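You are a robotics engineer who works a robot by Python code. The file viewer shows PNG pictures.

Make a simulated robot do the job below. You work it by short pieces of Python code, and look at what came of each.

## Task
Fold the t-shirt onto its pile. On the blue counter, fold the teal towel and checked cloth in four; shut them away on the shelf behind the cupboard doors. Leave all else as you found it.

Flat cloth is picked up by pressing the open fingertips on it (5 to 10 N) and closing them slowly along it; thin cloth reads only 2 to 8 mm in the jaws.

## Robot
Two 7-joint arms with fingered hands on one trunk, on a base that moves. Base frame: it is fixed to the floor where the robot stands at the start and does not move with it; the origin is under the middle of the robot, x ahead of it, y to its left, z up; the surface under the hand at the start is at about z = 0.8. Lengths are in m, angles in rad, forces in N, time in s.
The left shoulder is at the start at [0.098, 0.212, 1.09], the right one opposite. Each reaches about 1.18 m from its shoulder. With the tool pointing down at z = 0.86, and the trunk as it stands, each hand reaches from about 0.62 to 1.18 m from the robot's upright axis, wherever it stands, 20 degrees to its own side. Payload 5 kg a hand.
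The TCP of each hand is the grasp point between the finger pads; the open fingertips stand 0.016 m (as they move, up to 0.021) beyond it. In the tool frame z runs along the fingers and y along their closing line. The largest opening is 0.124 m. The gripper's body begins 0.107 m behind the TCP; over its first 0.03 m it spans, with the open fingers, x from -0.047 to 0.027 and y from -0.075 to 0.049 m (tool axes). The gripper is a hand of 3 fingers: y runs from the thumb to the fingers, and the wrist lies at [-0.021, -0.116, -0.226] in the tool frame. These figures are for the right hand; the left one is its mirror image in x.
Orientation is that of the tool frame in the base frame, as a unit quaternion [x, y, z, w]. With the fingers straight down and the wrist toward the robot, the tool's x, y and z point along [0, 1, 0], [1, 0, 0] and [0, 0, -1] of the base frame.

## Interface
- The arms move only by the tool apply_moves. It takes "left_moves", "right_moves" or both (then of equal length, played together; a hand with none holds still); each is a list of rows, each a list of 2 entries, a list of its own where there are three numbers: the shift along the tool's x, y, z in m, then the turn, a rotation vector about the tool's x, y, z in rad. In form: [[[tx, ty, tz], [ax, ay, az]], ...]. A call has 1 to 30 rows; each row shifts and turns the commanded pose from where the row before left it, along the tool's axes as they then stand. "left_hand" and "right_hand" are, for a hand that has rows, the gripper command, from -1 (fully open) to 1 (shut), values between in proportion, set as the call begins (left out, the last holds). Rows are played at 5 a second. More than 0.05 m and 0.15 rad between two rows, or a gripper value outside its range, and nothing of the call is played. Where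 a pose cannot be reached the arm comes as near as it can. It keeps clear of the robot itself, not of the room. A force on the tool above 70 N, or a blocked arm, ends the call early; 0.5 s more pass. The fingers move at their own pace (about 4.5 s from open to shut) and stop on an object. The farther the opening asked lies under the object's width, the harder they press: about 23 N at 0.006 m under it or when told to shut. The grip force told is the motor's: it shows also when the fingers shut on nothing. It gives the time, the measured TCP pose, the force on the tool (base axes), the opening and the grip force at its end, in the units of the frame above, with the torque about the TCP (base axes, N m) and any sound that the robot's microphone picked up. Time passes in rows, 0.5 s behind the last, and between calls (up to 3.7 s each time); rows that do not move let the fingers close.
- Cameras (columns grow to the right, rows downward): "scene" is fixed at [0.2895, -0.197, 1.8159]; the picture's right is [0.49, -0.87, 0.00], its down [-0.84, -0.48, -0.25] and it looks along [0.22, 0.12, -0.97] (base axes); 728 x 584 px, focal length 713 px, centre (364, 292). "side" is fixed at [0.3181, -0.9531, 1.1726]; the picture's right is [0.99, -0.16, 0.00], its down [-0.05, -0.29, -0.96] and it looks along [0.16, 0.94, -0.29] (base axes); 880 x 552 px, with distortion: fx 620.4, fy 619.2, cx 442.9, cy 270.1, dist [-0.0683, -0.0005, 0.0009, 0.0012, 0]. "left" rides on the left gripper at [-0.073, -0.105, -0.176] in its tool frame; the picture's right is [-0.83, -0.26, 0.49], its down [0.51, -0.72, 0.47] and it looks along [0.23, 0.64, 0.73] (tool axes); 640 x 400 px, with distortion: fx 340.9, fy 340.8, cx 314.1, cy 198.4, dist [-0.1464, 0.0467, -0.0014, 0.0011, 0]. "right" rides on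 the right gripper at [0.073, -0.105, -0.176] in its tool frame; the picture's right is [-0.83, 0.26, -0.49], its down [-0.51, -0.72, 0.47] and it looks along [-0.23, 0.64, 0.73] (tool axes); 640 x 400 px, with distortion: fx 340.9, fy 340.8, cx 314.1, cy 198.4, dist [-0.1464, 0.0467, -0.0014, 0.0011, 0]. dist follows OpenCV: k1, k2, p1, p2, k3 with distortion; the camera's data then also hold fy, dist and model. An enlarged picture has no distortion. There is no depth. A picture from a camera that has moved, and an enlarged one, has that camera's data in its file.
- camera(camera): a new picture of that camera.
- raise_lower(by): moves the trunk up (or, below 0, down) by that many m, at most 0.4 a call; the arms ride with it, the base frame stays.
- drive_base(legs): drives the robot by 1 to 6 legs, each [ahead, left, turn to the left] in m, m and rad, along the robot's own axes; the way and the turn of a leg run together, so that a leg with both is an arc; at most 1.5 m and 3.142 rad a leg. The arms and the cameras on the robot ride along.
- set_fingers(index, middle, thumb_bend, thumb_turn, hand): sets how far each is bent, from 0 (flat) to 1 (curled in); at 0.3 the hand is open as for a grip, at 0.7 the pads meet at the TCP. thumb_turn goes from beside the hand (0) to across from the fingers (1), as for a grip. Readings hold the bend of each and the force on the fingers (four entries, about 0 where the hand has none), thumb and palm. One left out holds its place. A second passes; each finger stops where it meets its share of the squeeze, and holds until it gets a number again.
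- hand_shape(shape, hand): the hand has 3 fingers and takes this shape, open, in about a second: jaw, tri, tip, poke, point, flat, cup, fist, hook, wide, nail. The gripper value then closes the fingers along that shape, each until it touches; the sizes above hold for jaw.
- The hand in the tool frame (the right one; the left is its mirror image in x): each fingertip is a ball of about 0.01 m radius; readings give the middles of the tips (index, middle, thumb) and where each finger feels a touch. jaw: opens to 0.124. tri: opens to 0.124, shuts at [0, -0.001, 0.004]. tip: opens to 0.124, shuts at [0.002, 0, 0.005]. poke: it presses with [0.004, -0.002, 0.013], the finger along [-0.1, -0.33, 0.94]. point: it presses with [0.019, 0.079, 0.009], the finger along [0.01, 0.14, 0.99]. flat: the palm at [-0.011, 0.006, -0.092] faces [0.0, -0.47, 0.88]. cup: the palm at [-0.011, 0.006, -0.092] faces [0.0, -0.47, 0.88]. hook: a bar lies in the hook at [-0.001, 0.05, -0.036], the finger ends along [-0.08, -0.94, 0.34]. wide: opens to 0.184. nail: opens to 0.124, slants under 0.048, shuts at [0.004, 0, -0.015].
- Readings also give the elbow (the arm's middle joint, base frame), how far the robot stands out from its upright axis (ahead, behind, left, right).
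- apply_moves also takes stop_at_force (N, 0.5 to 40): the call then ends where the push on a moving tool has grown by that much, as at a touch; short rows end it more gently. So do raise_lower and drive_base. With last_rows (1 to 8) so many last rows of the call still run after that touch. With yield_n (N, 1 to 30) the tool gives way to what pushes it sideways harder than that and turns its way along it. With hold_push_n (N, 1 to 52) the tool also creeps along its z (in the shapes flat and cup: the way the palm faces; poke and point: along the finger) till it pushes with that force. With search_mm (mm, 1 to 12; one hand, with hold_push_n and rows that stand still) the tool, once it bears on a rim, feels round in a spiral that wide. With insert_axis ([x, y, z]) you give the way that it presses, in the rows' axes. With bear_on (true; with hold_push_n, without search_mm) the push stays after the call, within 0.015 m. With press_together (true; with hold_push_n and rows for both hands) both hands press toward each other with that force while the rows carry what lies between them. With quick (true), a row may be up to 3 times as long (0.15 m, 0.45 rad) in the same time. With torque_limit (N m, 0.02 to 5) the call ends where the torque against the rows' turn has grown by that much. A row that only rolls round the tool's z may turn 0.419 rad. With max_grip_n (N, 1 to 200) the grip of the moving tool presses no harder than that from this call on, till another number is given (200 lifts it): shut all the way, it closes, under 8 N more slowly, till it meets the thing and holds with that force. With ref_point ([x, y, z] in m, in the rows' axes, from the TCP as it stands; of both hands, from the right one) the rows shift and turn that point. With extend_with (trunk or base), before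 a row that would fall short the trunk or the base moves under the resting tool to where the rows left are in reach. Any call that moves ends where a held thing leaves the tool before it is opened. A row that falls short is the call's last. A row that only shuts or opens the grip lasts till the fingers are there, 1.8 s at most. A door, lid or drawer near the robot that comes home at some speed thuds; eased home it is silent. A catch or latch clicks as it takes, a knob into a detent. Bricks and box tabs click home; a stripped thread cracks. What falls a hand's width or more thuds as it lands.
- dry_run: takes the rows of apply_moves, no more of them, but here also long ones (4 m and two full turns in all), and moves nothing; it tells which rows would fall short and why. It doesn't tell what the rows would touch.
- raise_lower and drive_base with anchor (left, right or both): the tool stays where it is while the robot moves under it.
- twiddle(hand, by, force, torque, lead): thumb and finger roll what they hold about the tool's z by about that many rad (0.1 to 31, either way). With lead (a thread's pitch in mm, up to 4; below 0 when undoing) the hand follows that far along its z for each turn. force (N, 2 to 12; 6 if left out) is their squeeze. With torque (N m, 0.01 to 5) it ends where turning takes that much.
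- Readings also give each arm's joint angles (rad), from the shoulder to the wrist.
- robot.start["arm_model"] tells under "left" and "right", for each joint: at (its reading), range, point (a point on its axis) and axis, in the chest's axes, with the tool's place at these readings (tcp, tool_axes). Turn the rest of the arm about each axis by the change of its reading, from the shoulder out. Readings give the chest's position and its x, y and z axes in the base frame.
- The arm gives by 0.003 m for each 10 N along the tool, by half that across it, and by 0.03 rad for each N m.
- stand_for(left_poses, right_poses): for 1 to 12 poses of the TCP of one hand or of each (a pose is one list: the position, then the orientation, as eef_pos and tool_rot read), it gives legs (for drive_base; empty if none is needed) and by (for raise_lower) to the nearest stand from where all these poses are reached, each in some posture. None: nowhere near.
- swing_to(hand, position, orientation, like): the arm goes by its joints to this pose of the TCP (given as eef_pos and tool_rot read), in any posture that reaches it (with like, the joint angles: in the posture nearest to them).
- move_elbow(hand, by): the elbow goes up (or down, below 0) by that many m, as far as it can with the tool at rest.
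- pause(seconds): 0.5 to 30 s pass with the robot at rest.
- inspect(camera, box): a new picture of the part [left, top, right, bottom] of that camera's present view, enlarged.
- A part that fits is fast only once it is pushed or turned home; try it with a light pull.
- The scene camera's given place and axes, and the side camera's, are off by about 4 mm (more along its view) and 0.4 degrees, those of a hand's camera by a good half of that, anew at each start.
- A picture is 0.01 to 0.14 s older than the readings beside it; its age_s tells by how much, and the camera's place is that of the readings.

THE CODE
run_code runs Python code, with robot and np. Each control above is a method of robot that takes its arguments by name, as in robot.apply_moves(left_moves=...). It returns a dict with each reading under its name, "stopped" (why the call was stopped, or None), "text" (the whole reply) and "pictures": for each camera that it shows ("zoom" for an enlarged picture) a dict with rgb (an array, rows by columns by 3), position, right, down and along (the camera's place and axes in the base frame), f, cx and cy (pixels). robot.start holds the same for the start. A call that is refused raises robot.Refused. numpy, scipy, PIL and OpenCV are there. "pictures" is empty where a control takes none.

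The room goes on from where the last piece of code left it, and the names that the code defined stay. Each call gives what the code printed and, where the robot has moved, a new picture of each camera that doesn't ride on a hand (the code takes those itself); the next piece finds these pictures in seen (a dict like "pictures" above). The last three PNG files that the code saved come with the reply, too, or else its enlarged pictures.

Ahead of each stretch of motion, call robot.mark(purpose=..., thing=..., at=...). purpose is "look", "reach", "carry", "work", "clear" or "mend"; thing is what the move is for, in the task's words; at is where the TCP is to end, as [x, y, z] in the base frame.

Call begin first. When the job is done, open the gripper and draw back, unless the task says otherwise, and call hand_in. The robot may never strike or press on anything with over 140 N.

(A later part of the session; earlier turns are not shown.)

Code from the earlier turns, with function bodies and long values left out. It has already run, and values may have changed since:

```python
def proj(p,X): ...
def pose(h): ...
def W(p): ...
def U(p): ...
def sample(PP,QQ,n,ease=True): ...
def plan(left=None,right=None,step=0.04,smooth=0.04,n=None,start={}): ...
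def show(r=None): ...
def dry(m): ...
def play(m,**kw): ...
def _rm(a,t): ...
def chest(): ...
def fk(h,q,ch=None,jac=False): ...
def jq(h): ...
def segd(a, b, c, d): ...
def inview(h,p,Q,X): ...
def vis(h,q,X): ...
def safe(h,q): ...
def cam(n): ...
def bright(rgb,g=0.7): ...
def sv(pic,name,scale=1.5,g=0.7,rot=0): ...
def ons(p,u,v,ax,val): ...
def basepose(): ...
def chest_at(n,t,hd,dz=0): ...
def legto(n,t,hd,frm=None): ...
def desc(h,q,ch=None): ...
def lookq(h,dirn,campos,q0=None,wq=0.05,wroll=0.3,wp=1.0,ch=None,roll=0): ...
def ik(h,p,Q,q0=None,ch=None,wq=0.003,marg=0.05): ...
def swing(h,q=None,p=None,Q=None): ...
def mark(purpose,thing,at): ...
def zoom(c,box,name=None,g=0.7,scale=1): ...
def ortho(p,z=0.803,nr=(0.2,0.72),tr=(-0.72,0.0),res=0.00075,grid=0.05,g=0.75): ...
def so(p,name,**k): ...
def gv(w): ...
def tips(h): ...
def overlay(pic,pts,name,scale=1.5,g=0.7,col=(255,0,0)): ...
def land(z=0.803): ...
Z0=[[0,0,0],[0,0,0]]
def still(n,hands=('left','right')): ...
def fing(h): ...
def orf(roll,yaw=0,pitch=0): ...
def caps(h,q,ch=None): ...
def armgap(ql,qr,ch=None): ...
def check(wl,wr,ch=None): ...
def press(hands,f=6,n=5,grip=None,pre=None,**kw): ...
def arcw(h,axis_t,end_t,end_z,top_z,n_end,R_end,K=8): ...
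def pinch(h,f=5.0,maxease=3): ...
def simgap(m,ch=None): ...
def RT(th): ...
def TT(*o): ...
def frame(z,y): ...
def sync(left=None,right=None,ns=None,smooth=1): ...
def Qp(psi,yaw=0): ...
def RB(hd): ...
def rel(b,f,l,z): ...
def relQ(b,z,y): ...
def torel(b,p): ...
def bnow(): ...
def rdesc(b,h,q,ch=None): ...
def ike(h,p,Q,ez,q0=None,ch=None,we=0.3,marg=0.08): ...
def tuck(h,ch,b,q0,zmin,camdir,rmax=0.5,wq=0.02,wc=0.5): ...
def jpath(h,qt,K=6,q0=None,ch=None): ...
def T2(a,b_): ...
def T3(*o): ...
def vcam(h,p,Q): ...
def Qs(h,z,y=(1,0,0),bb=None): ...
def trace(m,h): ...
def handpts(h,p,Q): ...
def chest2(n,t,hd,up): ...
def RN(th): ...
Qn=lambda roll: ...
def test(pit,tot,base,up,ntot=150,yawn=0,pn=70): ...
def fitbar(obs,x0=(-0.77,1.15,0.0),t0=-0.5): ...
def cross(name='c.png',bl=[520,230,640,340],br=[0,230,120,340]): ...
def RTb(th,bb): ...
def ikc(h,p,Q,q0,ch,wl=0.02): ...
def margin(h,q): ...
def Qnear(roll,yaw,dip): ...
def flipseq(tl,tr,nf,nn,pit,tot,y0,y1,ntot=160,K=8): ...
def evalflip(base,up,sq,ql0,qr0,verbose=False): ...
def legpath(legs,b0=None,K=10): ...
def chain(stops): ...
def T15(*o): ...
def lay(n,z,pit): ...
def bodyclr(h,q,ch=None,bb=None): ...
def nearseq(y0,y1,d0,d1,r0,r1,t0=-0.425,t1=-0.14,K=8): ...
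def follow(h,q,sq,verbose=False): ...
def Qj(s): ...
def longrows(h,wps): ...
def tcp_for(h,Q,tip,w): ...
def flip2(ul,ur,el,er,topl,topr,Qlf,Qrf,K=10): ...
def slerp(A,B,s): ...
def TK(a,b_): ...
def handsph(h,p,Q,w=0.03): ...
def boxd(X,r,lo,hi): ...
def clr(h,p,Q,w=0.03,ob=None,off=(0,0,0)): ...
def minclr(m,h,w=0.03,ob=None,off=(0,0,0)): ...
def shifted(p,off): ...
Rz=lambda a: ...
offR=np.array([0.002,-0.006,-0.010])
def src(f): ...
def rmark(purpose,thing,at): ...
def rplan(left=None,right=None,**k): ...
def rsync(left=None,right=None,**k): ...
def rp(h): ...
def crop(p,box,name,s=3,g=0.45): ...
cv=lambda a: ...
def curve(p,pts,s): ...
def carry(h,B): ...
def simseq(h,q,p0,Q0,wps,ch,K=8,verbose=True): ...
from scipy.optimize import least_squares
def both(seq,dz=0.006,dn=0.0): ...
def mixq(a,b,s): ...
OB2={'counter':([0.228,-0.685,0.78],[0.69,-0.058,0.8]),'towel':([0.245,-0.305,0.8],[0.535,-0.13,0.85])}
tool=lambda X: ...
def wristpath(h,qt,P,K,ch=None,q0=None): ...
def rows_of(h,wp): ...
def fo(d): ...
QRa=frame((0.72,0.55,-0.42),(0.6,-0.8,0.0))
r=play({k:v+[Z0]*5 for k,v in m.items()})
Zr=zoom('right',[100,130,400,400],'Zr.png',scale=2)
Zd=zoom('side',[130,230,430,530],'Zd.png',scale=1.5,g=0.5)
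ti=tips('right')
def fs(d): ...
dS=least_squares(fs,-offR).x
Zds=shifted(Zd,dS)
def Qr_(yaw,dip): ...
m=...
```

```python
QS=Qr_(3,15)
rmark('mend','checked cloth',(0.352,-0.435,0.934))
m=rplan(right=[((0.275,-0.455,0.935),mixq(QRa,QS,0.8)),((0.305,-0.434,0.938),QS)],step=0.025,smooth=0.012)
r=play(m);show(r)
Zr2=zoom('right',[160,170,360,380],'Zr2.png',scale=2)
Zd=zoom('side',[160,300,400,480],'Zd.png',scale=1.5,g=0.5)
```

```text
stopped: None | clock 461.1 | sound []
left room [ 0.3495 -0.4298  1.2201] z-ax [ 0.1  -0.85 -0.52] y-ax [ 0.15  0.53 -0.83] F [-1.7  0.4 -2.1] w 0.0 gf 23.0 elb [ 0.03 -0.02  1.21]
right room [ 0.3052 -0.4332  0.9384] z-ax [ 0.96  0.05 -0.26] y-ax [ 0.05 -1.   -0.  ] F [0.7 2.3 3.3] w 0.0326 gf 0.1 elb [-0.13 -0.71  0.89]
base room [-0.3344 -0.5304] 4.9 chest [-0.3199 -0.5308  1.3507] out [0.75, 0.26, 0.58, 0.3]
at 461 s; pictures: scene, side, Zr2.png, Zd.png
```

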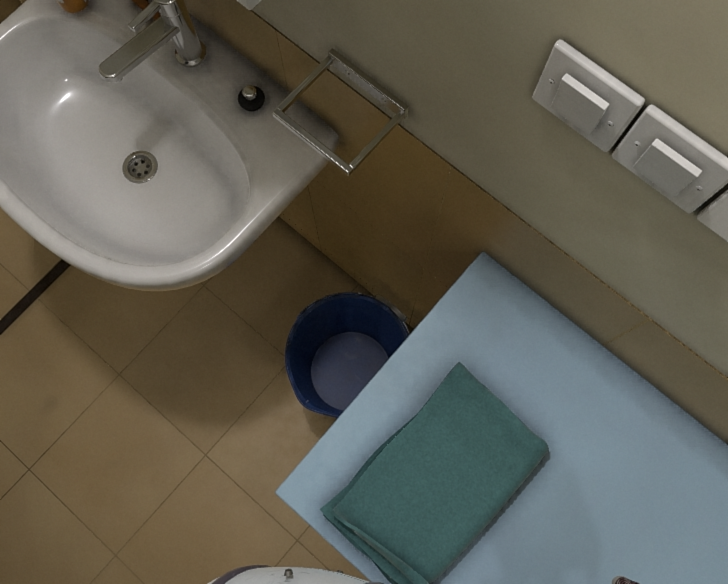

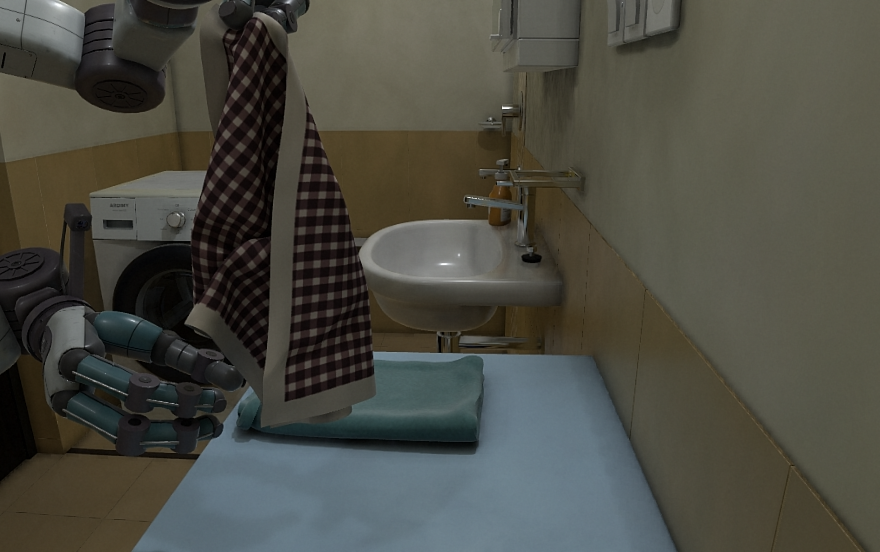

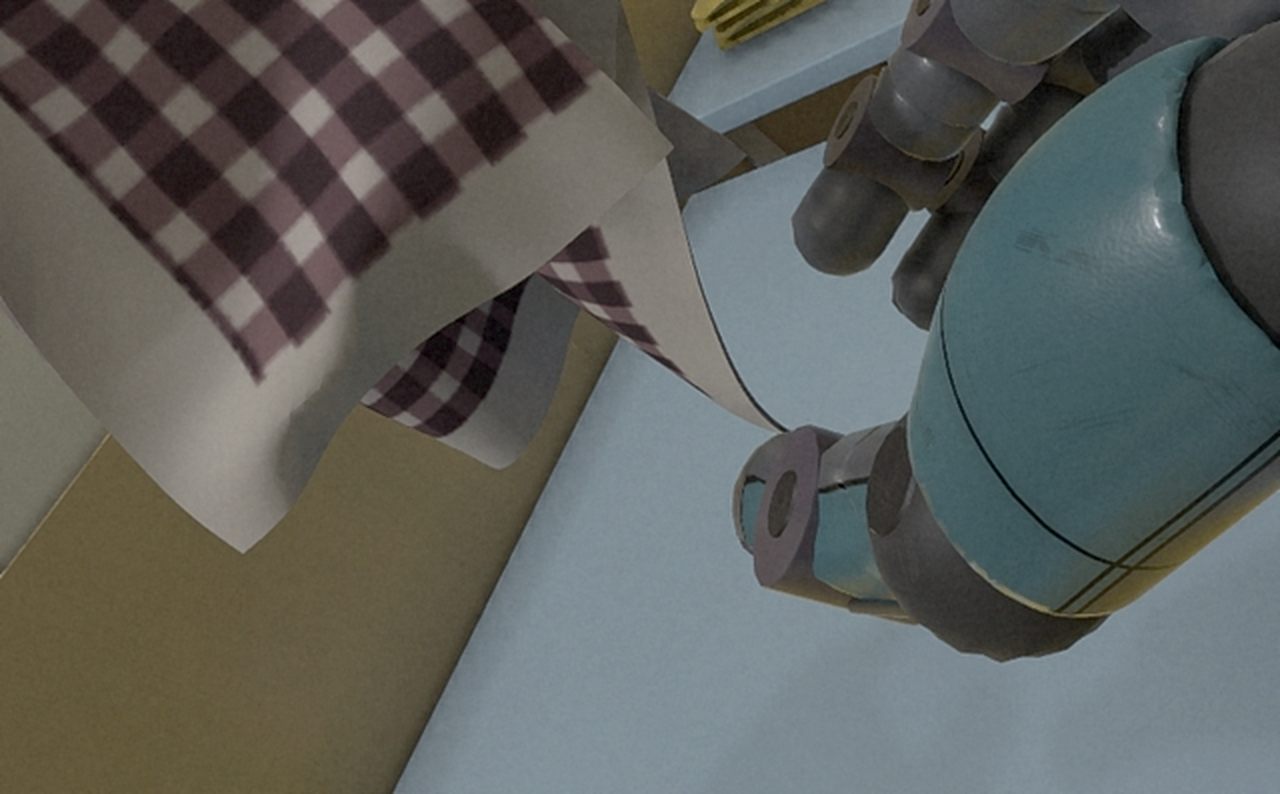

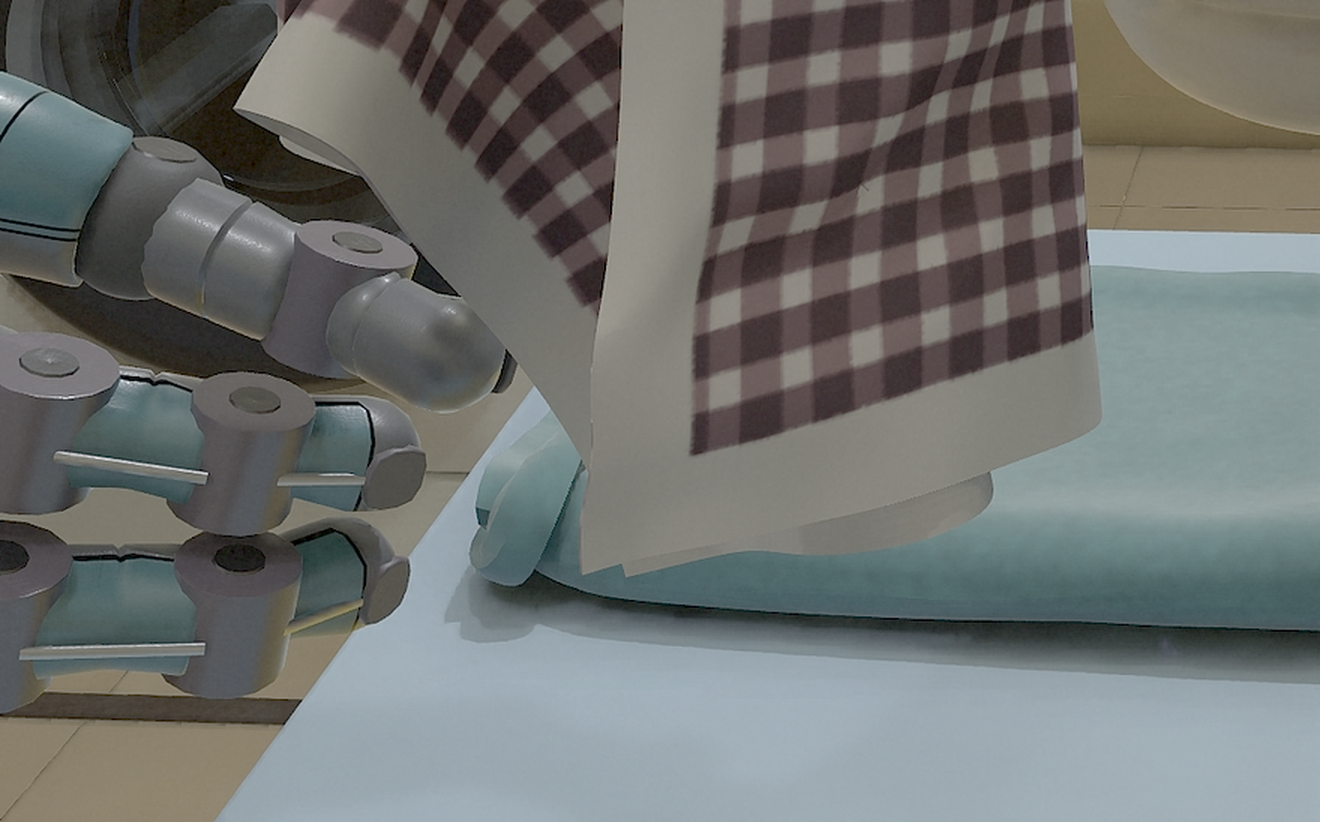

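```python
ti=tips('right');p_,Q_=pose('right')
def fs(d): return np.r_[(proj(shifted(Zd,d),ti[2:3])[0]-np.array([445,353])/1.5).ravel(),100*(d+offR)]
dS=least_squares(fs,-offR).x;print(dS,U(ti))
Zds=shifted(Zd,dS)
tool=lambda X:Q_.inv().apply(W(X)-p_).round(4)
X=TT((Zr,475/2,421/2),(Zr2,712/2,398/2));print('in',X,tool(X[0]))
X=TT((Zr,526/2,473/2),(Zds,626/1.5,577/1.5));print('tip',X,tool(X[0]),proj(Zr2,W(X[0]))[0]*2)
HE=np.array([(667,160),(683,230),(705,310),(735,375),(760,408),(790,433),(820,455)])/2
for u,v in[(583,455),(540,390),(470,305),(400,218)]:
    ts=np.arange(-0.50,-0.40,0.001);e=[]
    for t in ts:
        uv=proj(Zr2,W(ons(Zds,u/1.5,v/1.5,1,t)))[0][0];e.append(np.min(np.linalg.norm(np.c_[np.interp(np.linspace(0,6,100),range(7),HE[:,0]),np.interp(np.linspace(0,6,100),range(7),HE[:,1])]-uv,axis=1)))
    t=ts[int(np.argmin(e))];X=ons(Zds,u/1.5,v/1.5,1,t);print((u,v),X,tool(X),round(min(e),1))
```

```text
[0.0011 0.0037 0.0029] [[ 0.3133 -0.4594  0.9449]
 [ 0.3077 -0.4596  0.9223]
 [ 0.3065 -0.4062  0.9379]]
in (array([ 0.355 , -0.4341,  0.9319]), [0.0001, 0.0001]) [0.0066 0.0035 0.0497]
tip (array([ 0.3472, -0.4332,  0.9091]), [0.0014, 0.0014]) [-0.0175  0.0022  0.0481] [[810.1934 452.0881]]
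(583, 455) [ 0.3404 -0.432   0.9314] [0.0024 0.0007 0.0358] 0.3
(540, 390) [ 0.3338 -0.432   0.9442] [0.013  0.0003 0.0261] 0.5
(470, 305) [ 0.3322 -0.455   0.9719] [0.0391 0.0231 0.0163] 0.1
(400, 218) [ 0.3182 -0.446   0.9835] [0.0467 0.0134 0.0002] 8.7
at 461 s; pictures: none, as the robot has not moved
```

```python
d=np.array([0.009,0.003,0.047])
r=play({'right_moves':[[list(d*k),[0,0,0]] for k in(0.15,0.25,0.3,0.2,0.1)]})
Zr2=zoom('right',[160,170,360,380],'Zr2.png',scale=2)
r=play({'right_moves':[Z0]*7},right_hand=1);show(r);fing('right')
Zr3=zoom('right',[160,170,360,380],'Zr3.png',scale=2)
Zd=zoom('side',[160,300,400,480],'Zd.png',scale=1.5,g=0.5)
```

```text
stopped: None | clock 465.9 | sound []
left room [ 0.3495 -0.4301  1.2201] z-ax [ 0.1  -0.85 -0.52] y-ax [ 0.15  0.53 -0.83] F [-1.5  0.5 -2.2] w 0.0 gf 22.9 elb [ 0.03 -0.02  1.21]
right room [ 0.3533 -0.4342  0.9346] z-ax [ 0.96  0.05 -0.26] y-ax [ 0.06 -1.   -0.  ] F [0.4 1.9 3.4] w 0.0 gf 23.3 elb [-0.1  -0.71  0.9 ]
base room [-0.3344 -0.5304] 4.9 chest [-0.3202 -0.531   1.351 ] out [0.75, 0.26, 0.57, 0.29]
right tips [[0.0101, 0.0046, 0.0055], [-0.0158, 0.0015, 0.0048], [-0.0003, -0.0099, 0.0047]] ff [0.1, 0.1, 0.0, 0.0, 0.1, 0.0] bend [0.7, 0.71, 0.7, 1.0]
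at 466 s; pictures: scene, side, Zr2.png, Zr3.png, Zd.png
```

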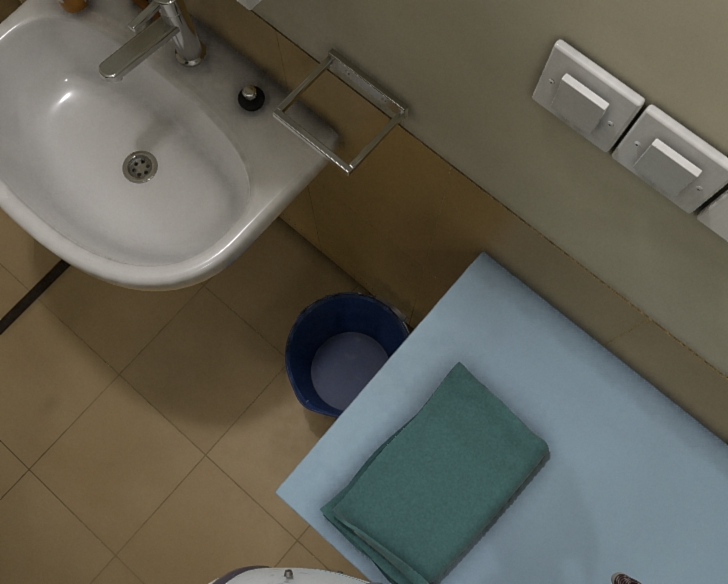

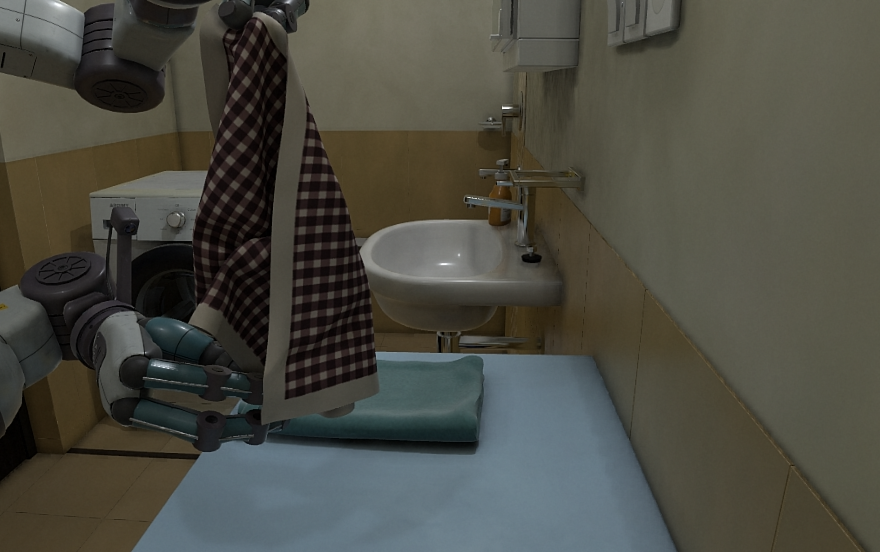

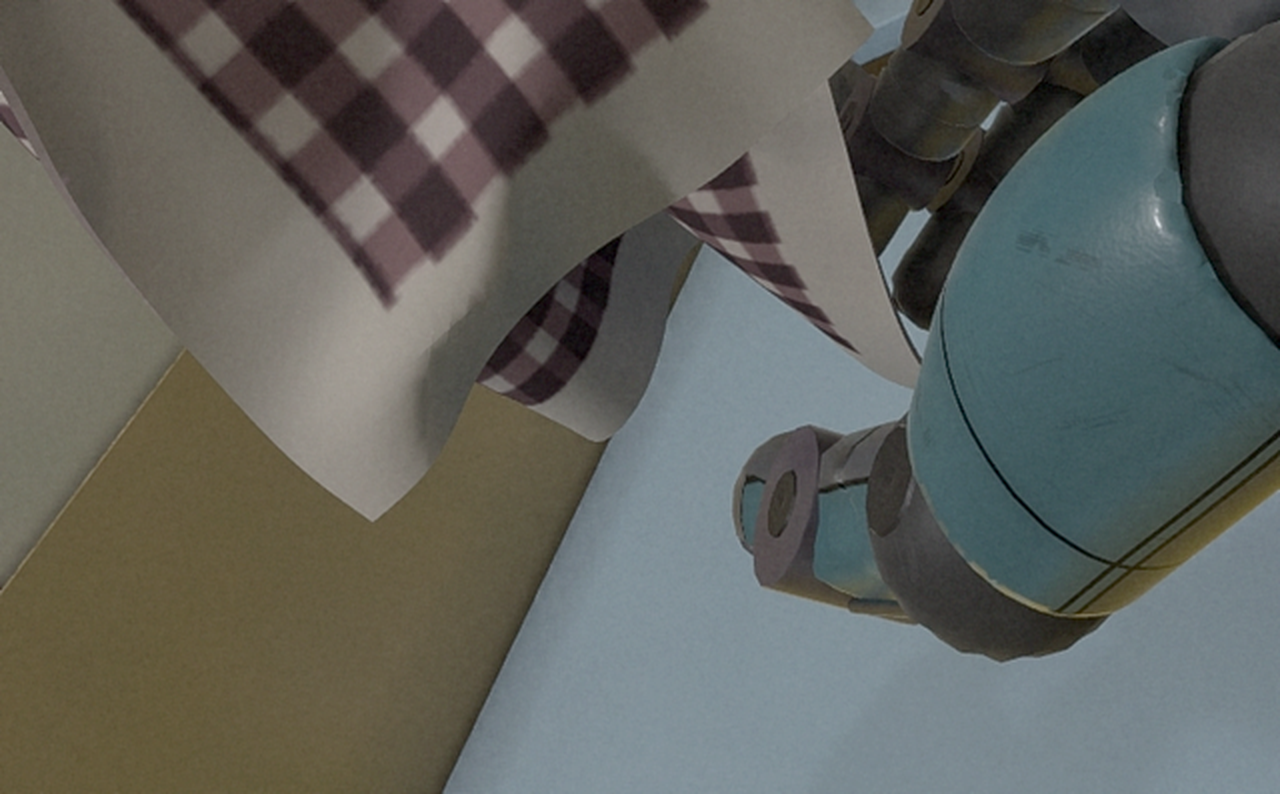

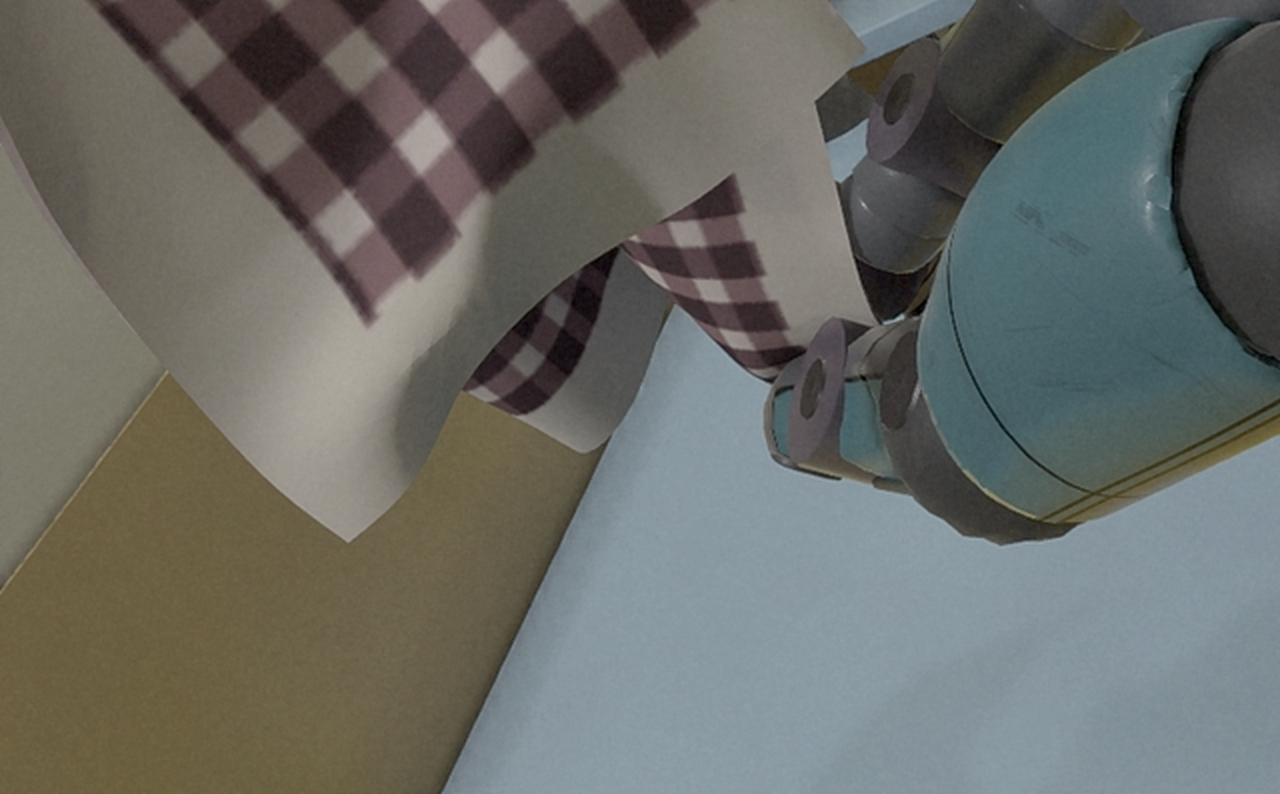

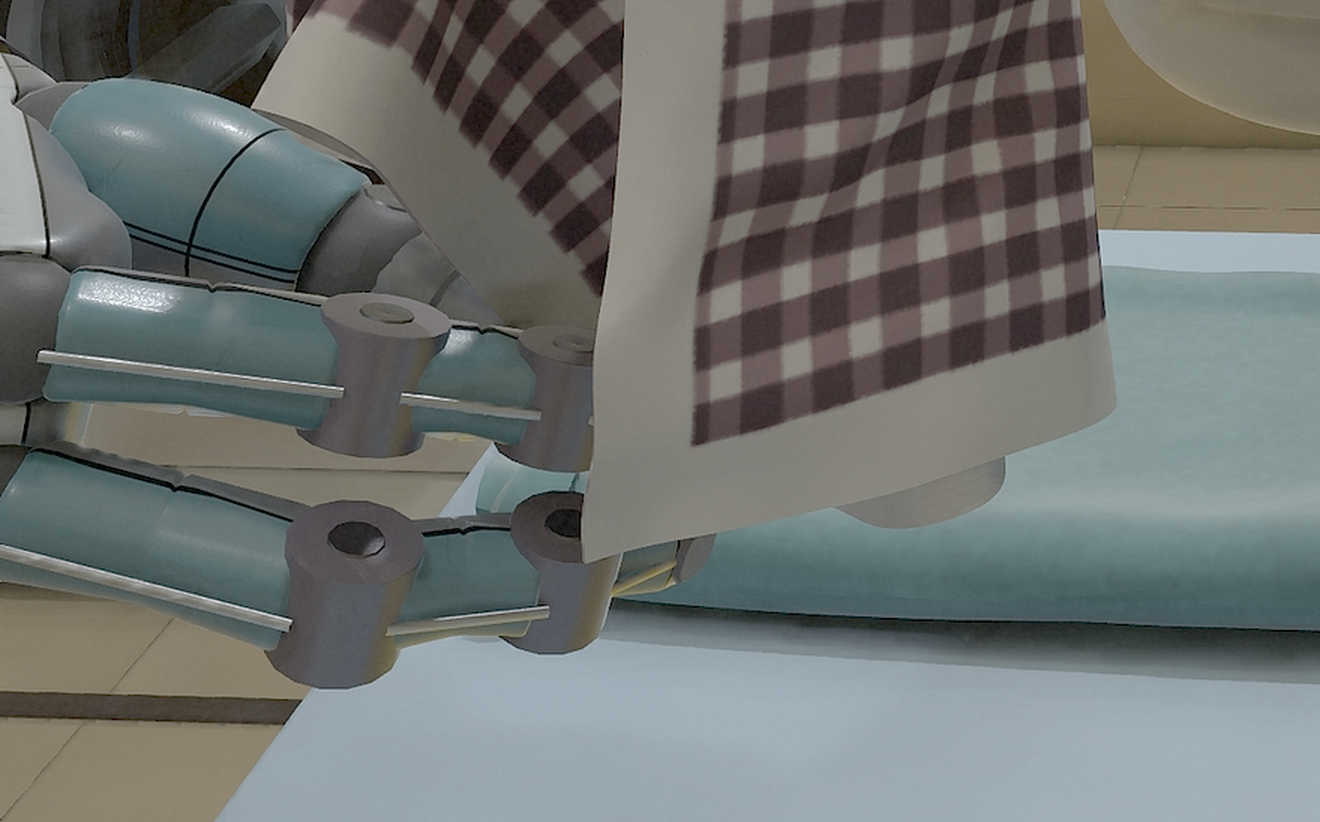

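```python
rmark('mend','checked cloth',(0.235,-0.46,0.885))
m=rplan(right=[((0.235,-0.46,0.885),QS)],n=10)
print(minclr(m,'right',0.0,OB2),robot.dry_run(**m)['text'][:60])
r=play(m,stop_at_force=5);show(r);print(np.linalg.norm(rp('left')-rp('right')))
Zd=zoom('side',[60,60,420,460],'Zd.png',scale=1.5,g=0.45)
Pr=cam('right');sv(Pr,'Pr.png',2);Pl=cam('left');sv(Pl,'Pl.png',2)
```

```text
{'counter': 0.058, 'towel': 0.105} every row is in reach
right fingertips at the last pose, as 
stopped: None | clock 471.9 | sound []
left room [ 0.3494 -0.4303  1.2198] z-ax [ 0.1  -0.85 -0.52] y-ax [ 0.15  0.53 -0.83] F [-2.1  0.4 -3.1] w 0.0 gf 23.1 elb [ 0.03 -0.02  1.21]
right room [ 0.2351 -0.46    0.884 ] z-ax [ 0.96  0.05 -0.26] y-ax [ 0.05 -1.   -0.  ] F [1.2 2.1 4.2] w 0.0 gf 23.4 elb [-0.2  -0.74  0.87]
base room [-0.3344 -0.5305] 4.9 chest [-0.3201 -0.5312  1.3509] out [0.75, 0.26, 0.57, 0.31]
0.35598860936833343
at 473 s; pictures: scene, side, Zd.png, Pr.png, Pl.png
```

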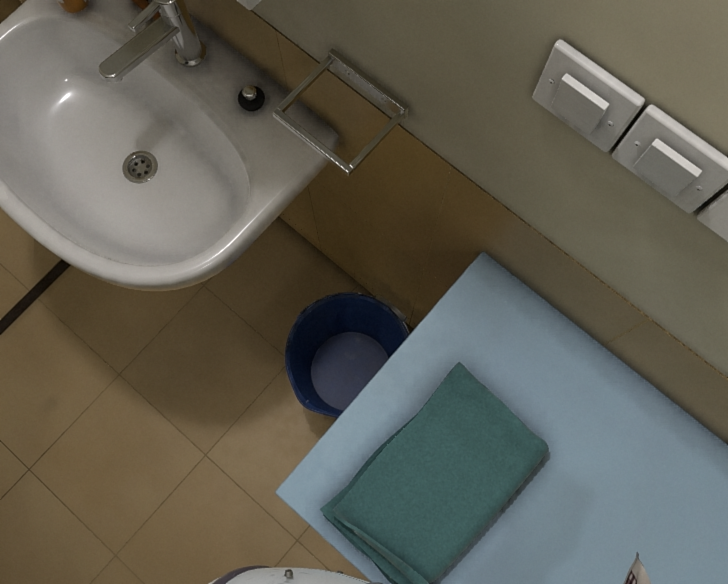

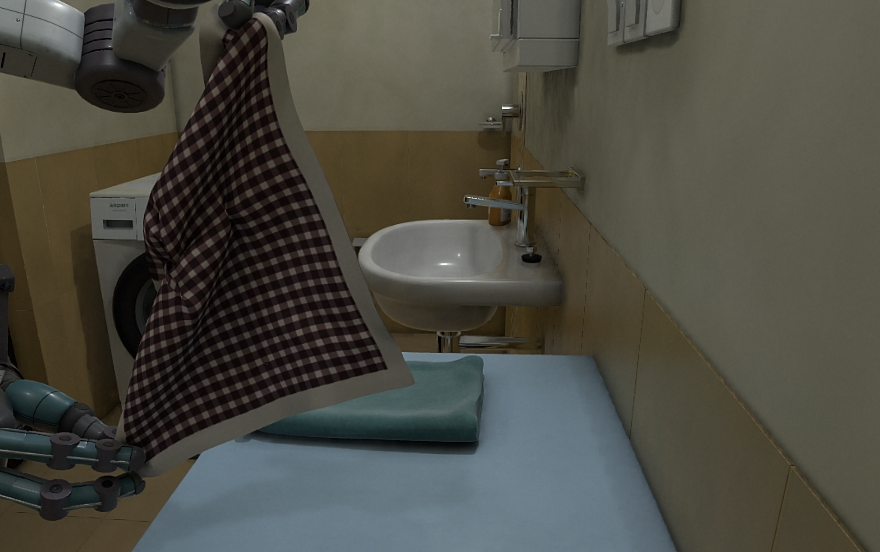

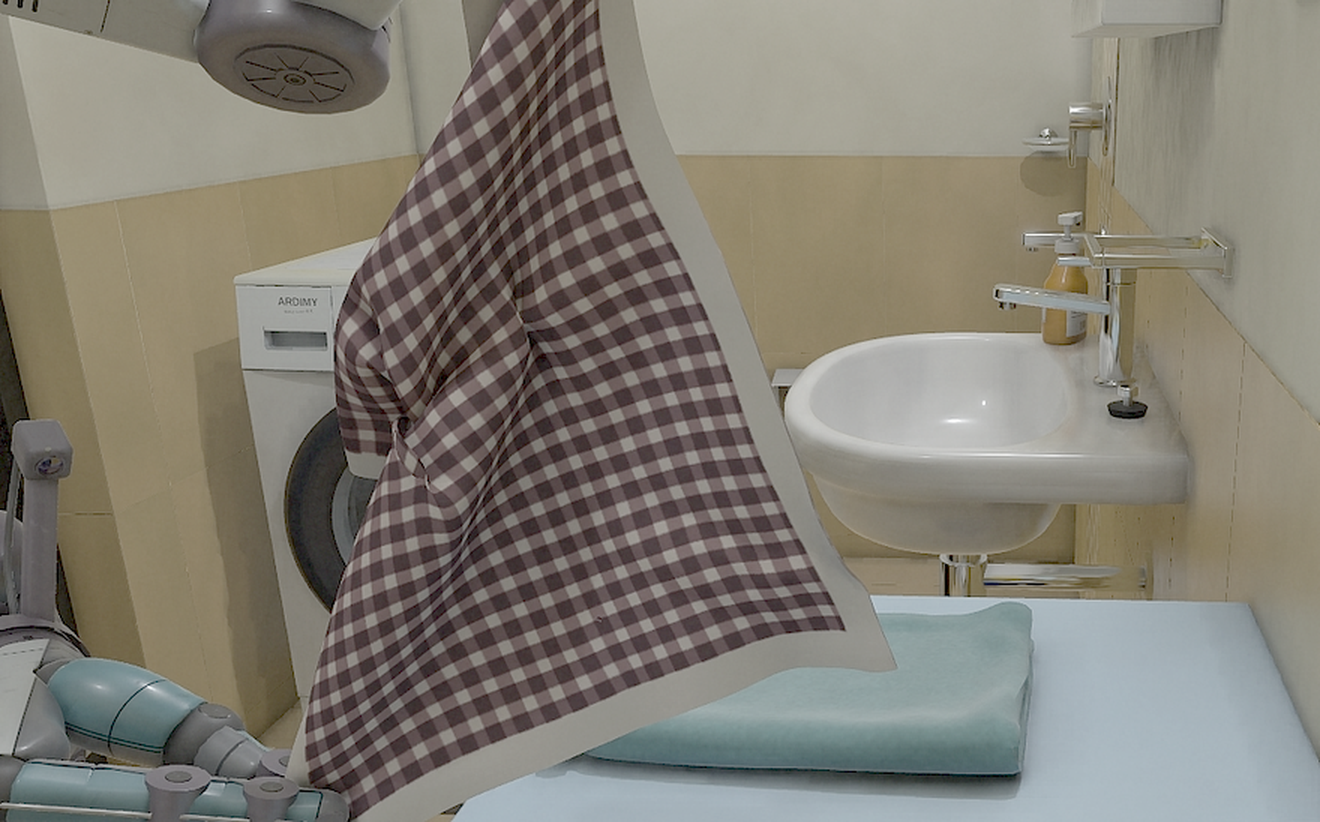

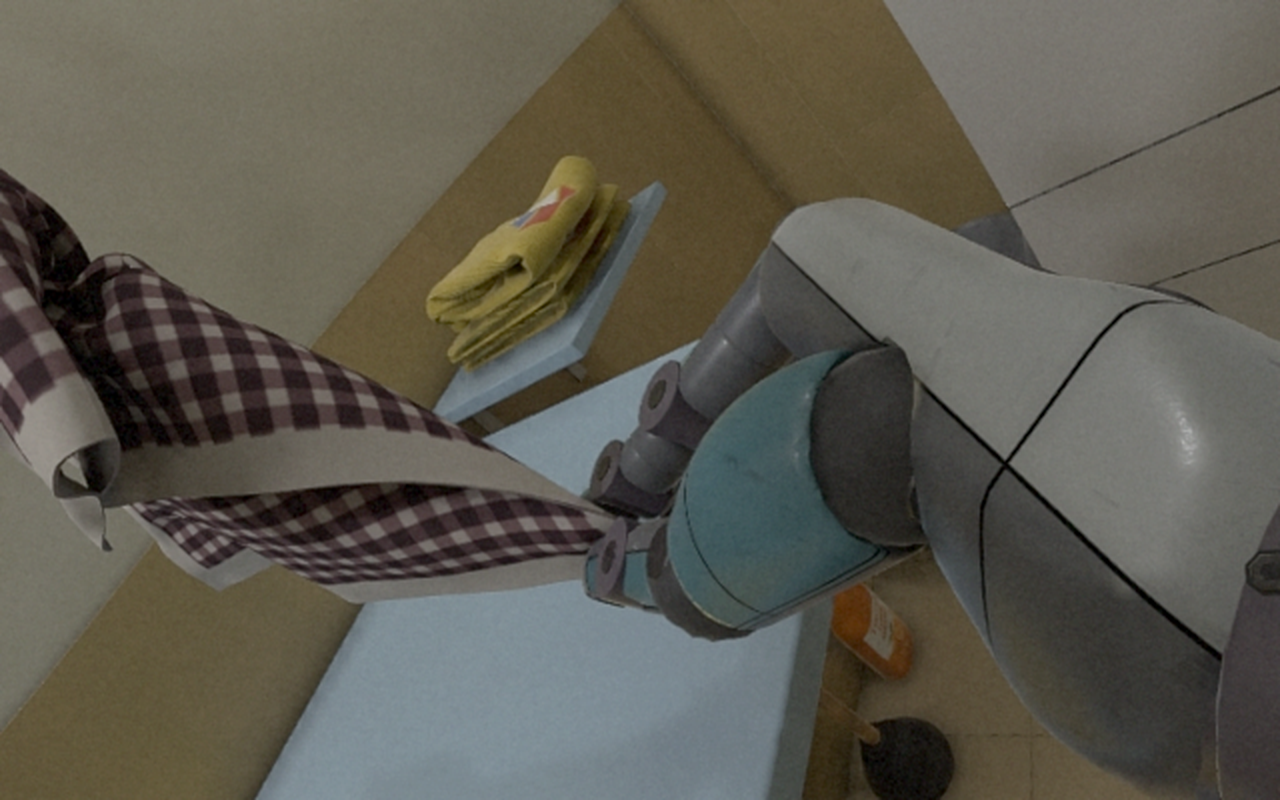

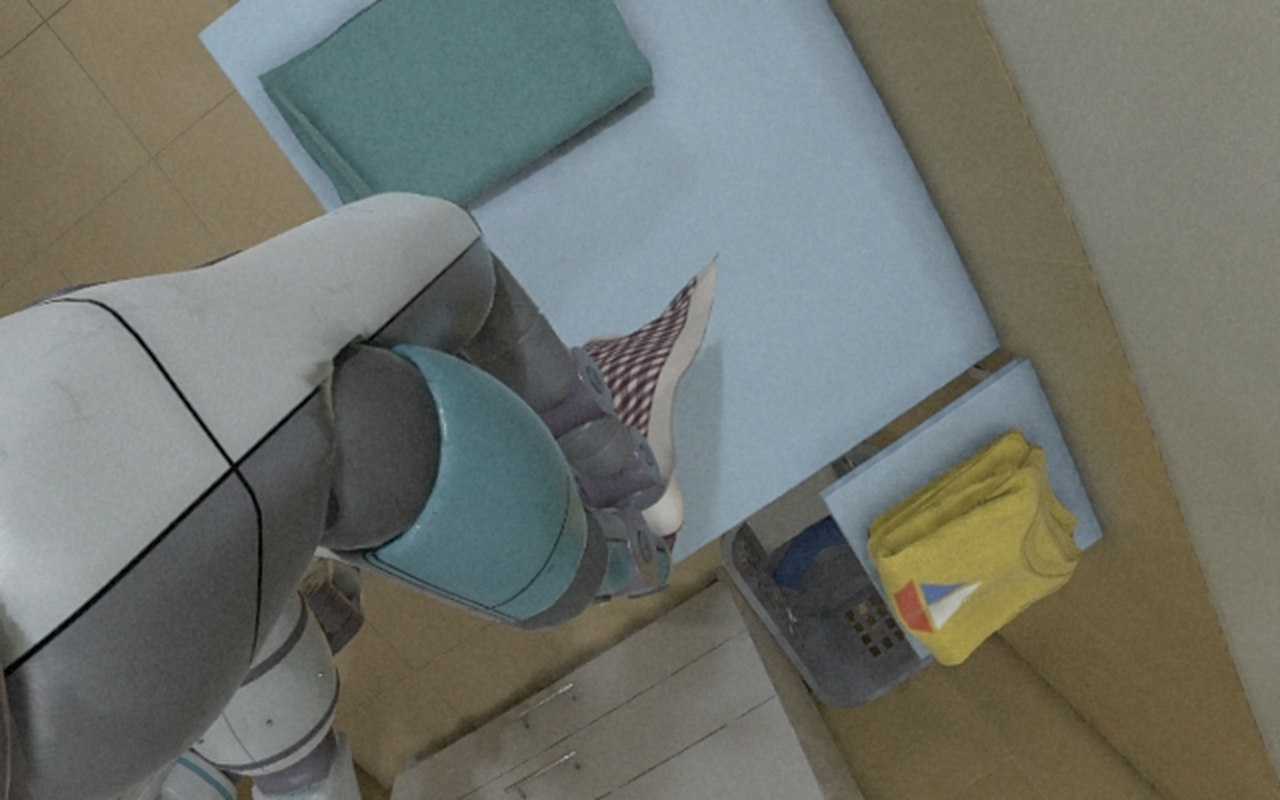

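```python
Za=zoom('side',[125,215,245,335],'Za.png',scale=1.5,g=0.4)
m=rplan(right=[((0.175,-0.465,0.868),QS)],n=8)
print(minclr(m,'right',0.0,OB2),robot.dry_run(**m)['text'][:60])
r=play(m,stop_at_force=7);show(r);print(np.linalg.norm(rp('left')-rp('right')))
Zd=zoom('side',[60,160,280,380],'Zd.png',scale=1.5,g=0.4)
Pr=cam('right');sv(Pr,'Pr.png',2)
```

```text
{'counter': 0.052, 'towel': 0.128} every row is in reach
right fingertips at the last pose, as 
stopped: None | clock 476.2 | sound []
left room [ 0.349  -0.4307  1.2184] z-ax [ 0.1  -0.85 -0.52] y-ax [ 0.15  0.53 -0.83] F [-4.6  0.2 -7.3] w 0.0 gf 22.9 elb [ 0.03 -0.02  1.21]
right room [ 0.1766 -0.4647  0.8705] z-ax [ 0.97  0.05 -0.25] y-ax [ 0.05 -1.    0.  ] F [4.1 2.7 8.6] w 0.0 gf 23.0 elb [-0.24 -0.76  0.87]
base room [-0.3344 -0.5304] 4.9 chest [-0.3201 -0.5311  1.3509] out [0.75, 0.26, 0.57, 0.32]
0.38975061257168003
at 476 s; pictures: scene, side, Za.png, Zd.png, Pr.png
```

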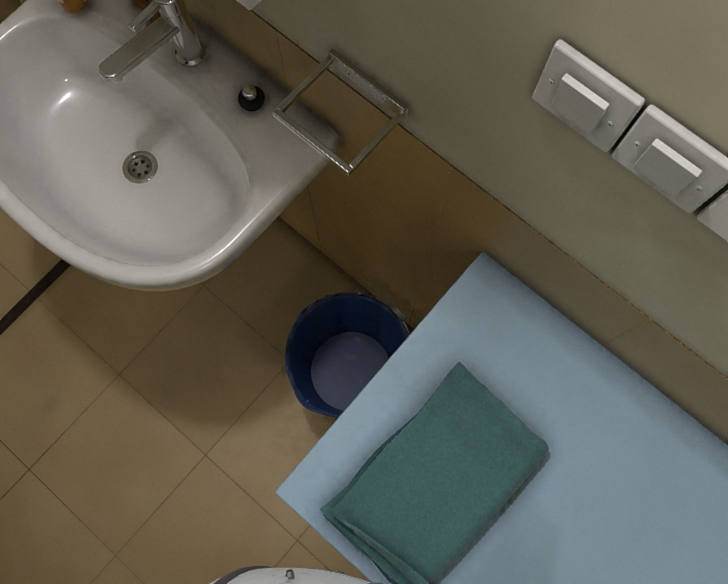

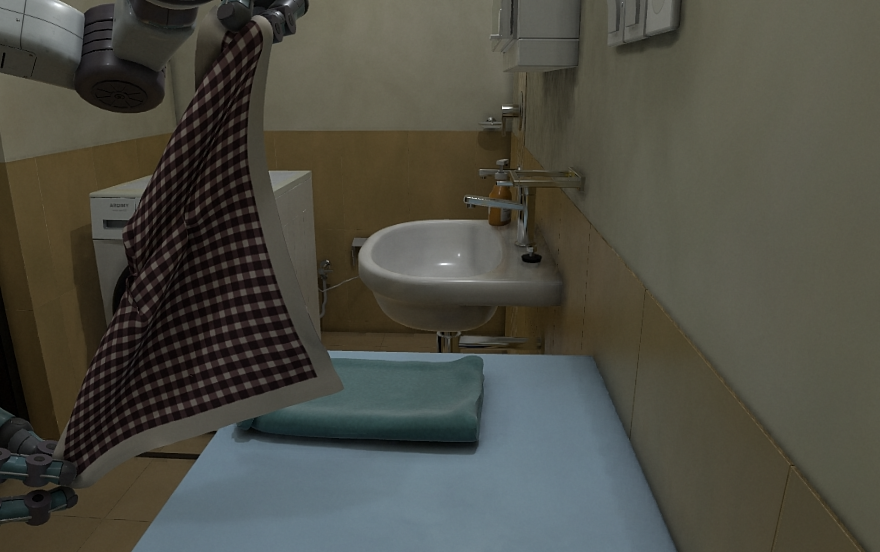

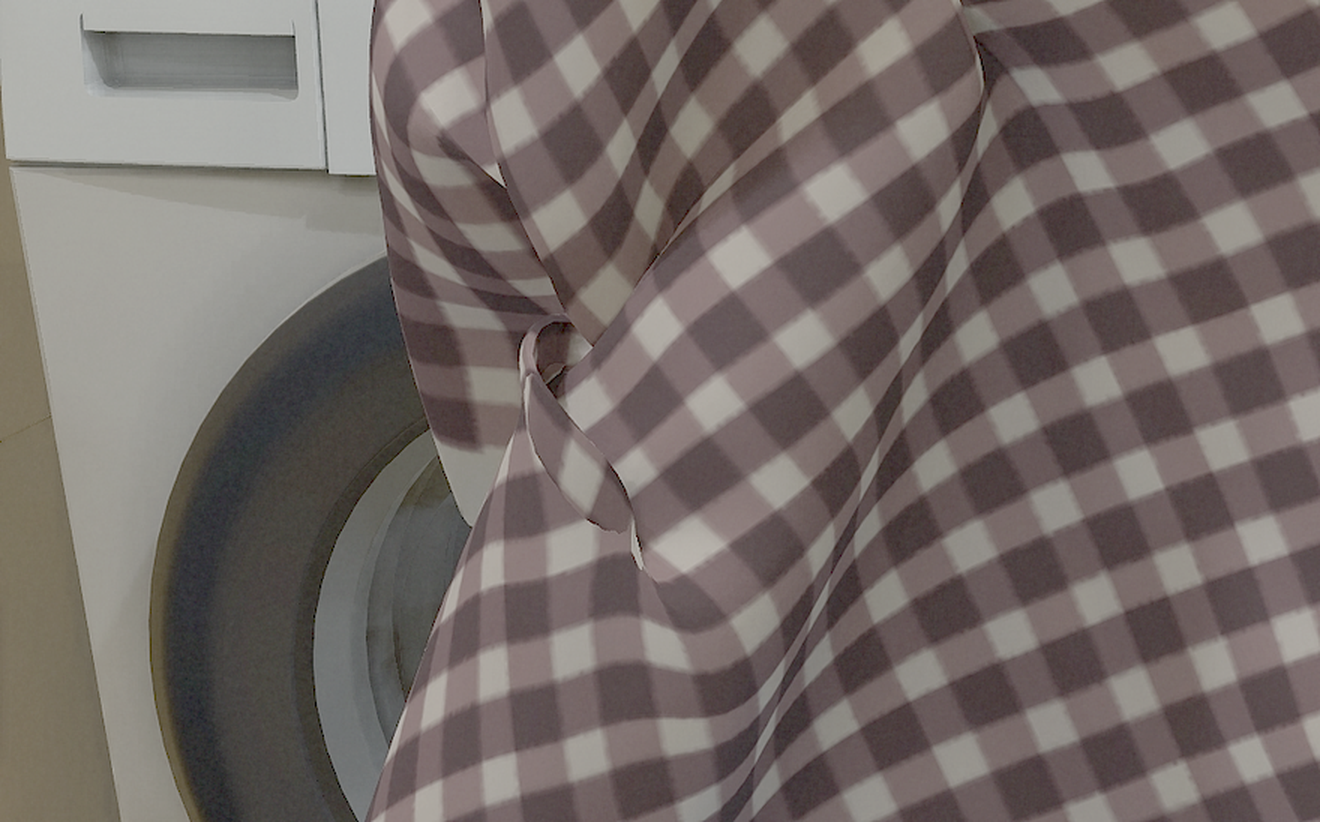

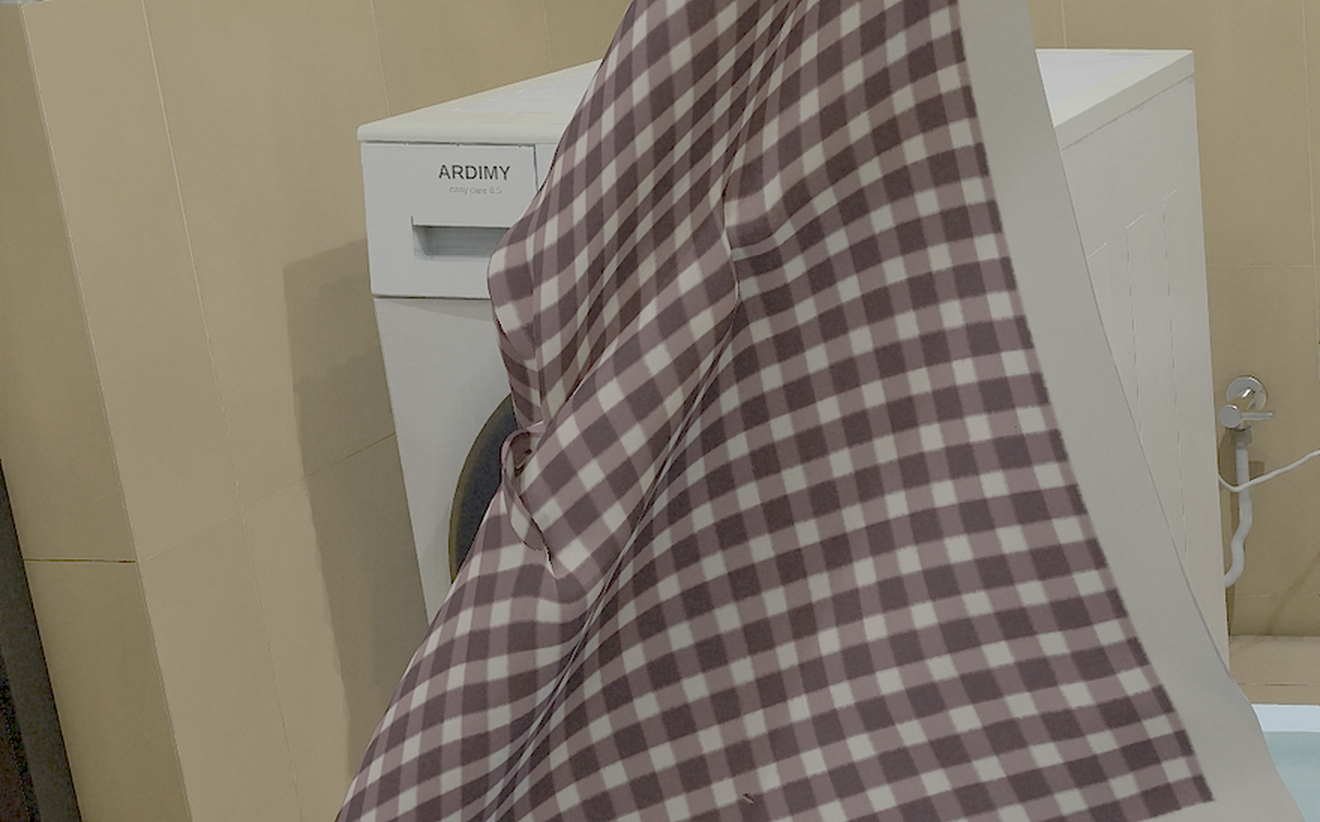

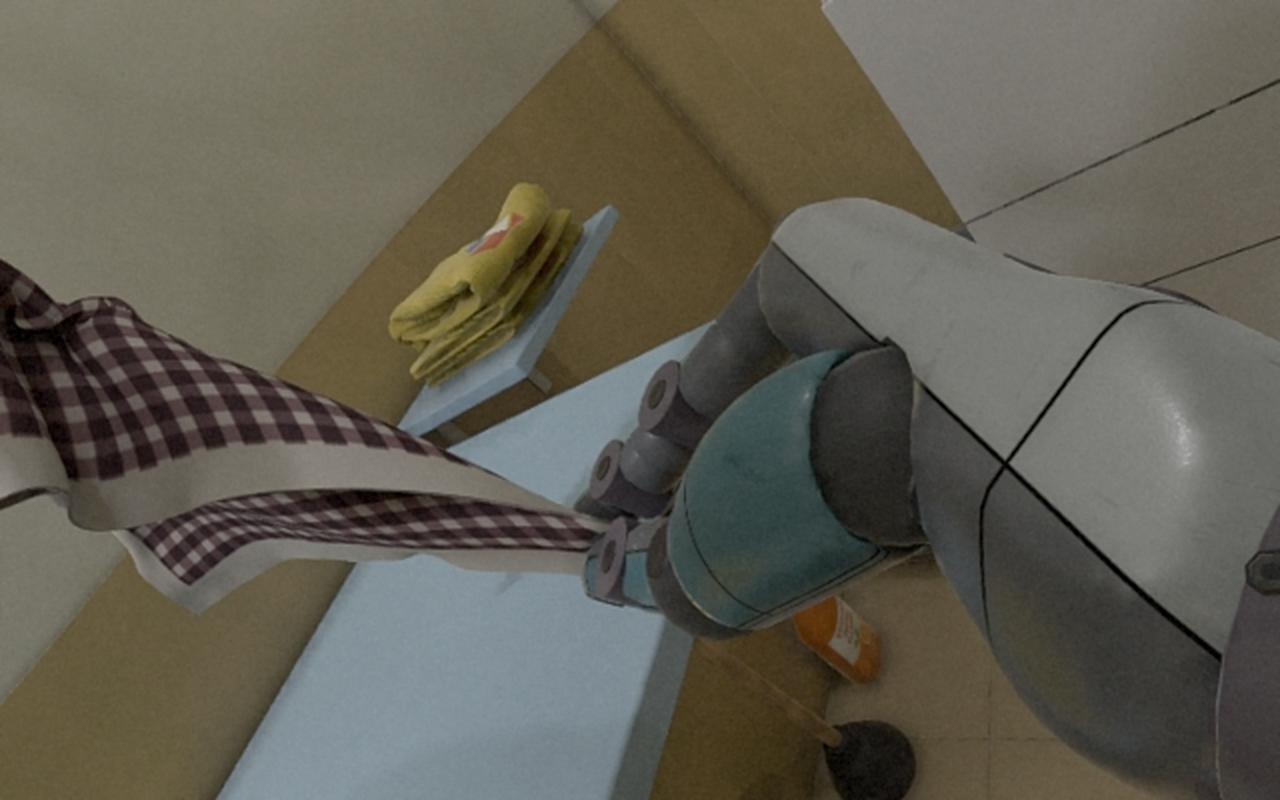

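```python
m=rplan(right=[((0.138,-0.467,0.856),QS)],n=8)
print(robot.dry_run(**m)['text'][:60])
r=play(m,stop_at_force=11);show(r);print(np.linalg.norm(rp('left')-rp('right')))
Zd=zoom('side',[40,160,260,380],'Zd.png',scale=1.5,g=0.4)
Pr=cam('right');sv(Pr,'Pr.png',2)
```

```text
every row is in reach
right fingertips at the last pose, as 
stopped: None | clock 478.3 | sound []
left room [ 0.3472 -0.431   1.2161] z-ax [ 0.09 -0.85 -0.53] y-ax [ 0.15  0.53 -0.83] F [ -8.7  -0.1 -13.3] w 0.0 gf 22.5 elb [ 0.03 -0.02  1.21]
right room [ 0.1397 -0.4664  0.8579] z-ax [ 0.97  0.05 -0.25] y-ax [ 0.05 -1.   -0.01] F [ 8.2  2.9 14.7] w 0.0 gf 23.0 elb [-0.29 -0.76  0.87]
base room [-0.3344 -0.5304] 4.9 chest [-0.3202 -0.5311  1.3508] out [0.75, 0.26, 0.57, 0.31]
0.415472802960675
at 479 s; pictures: scene, side, Zd.png, Pr.png
```

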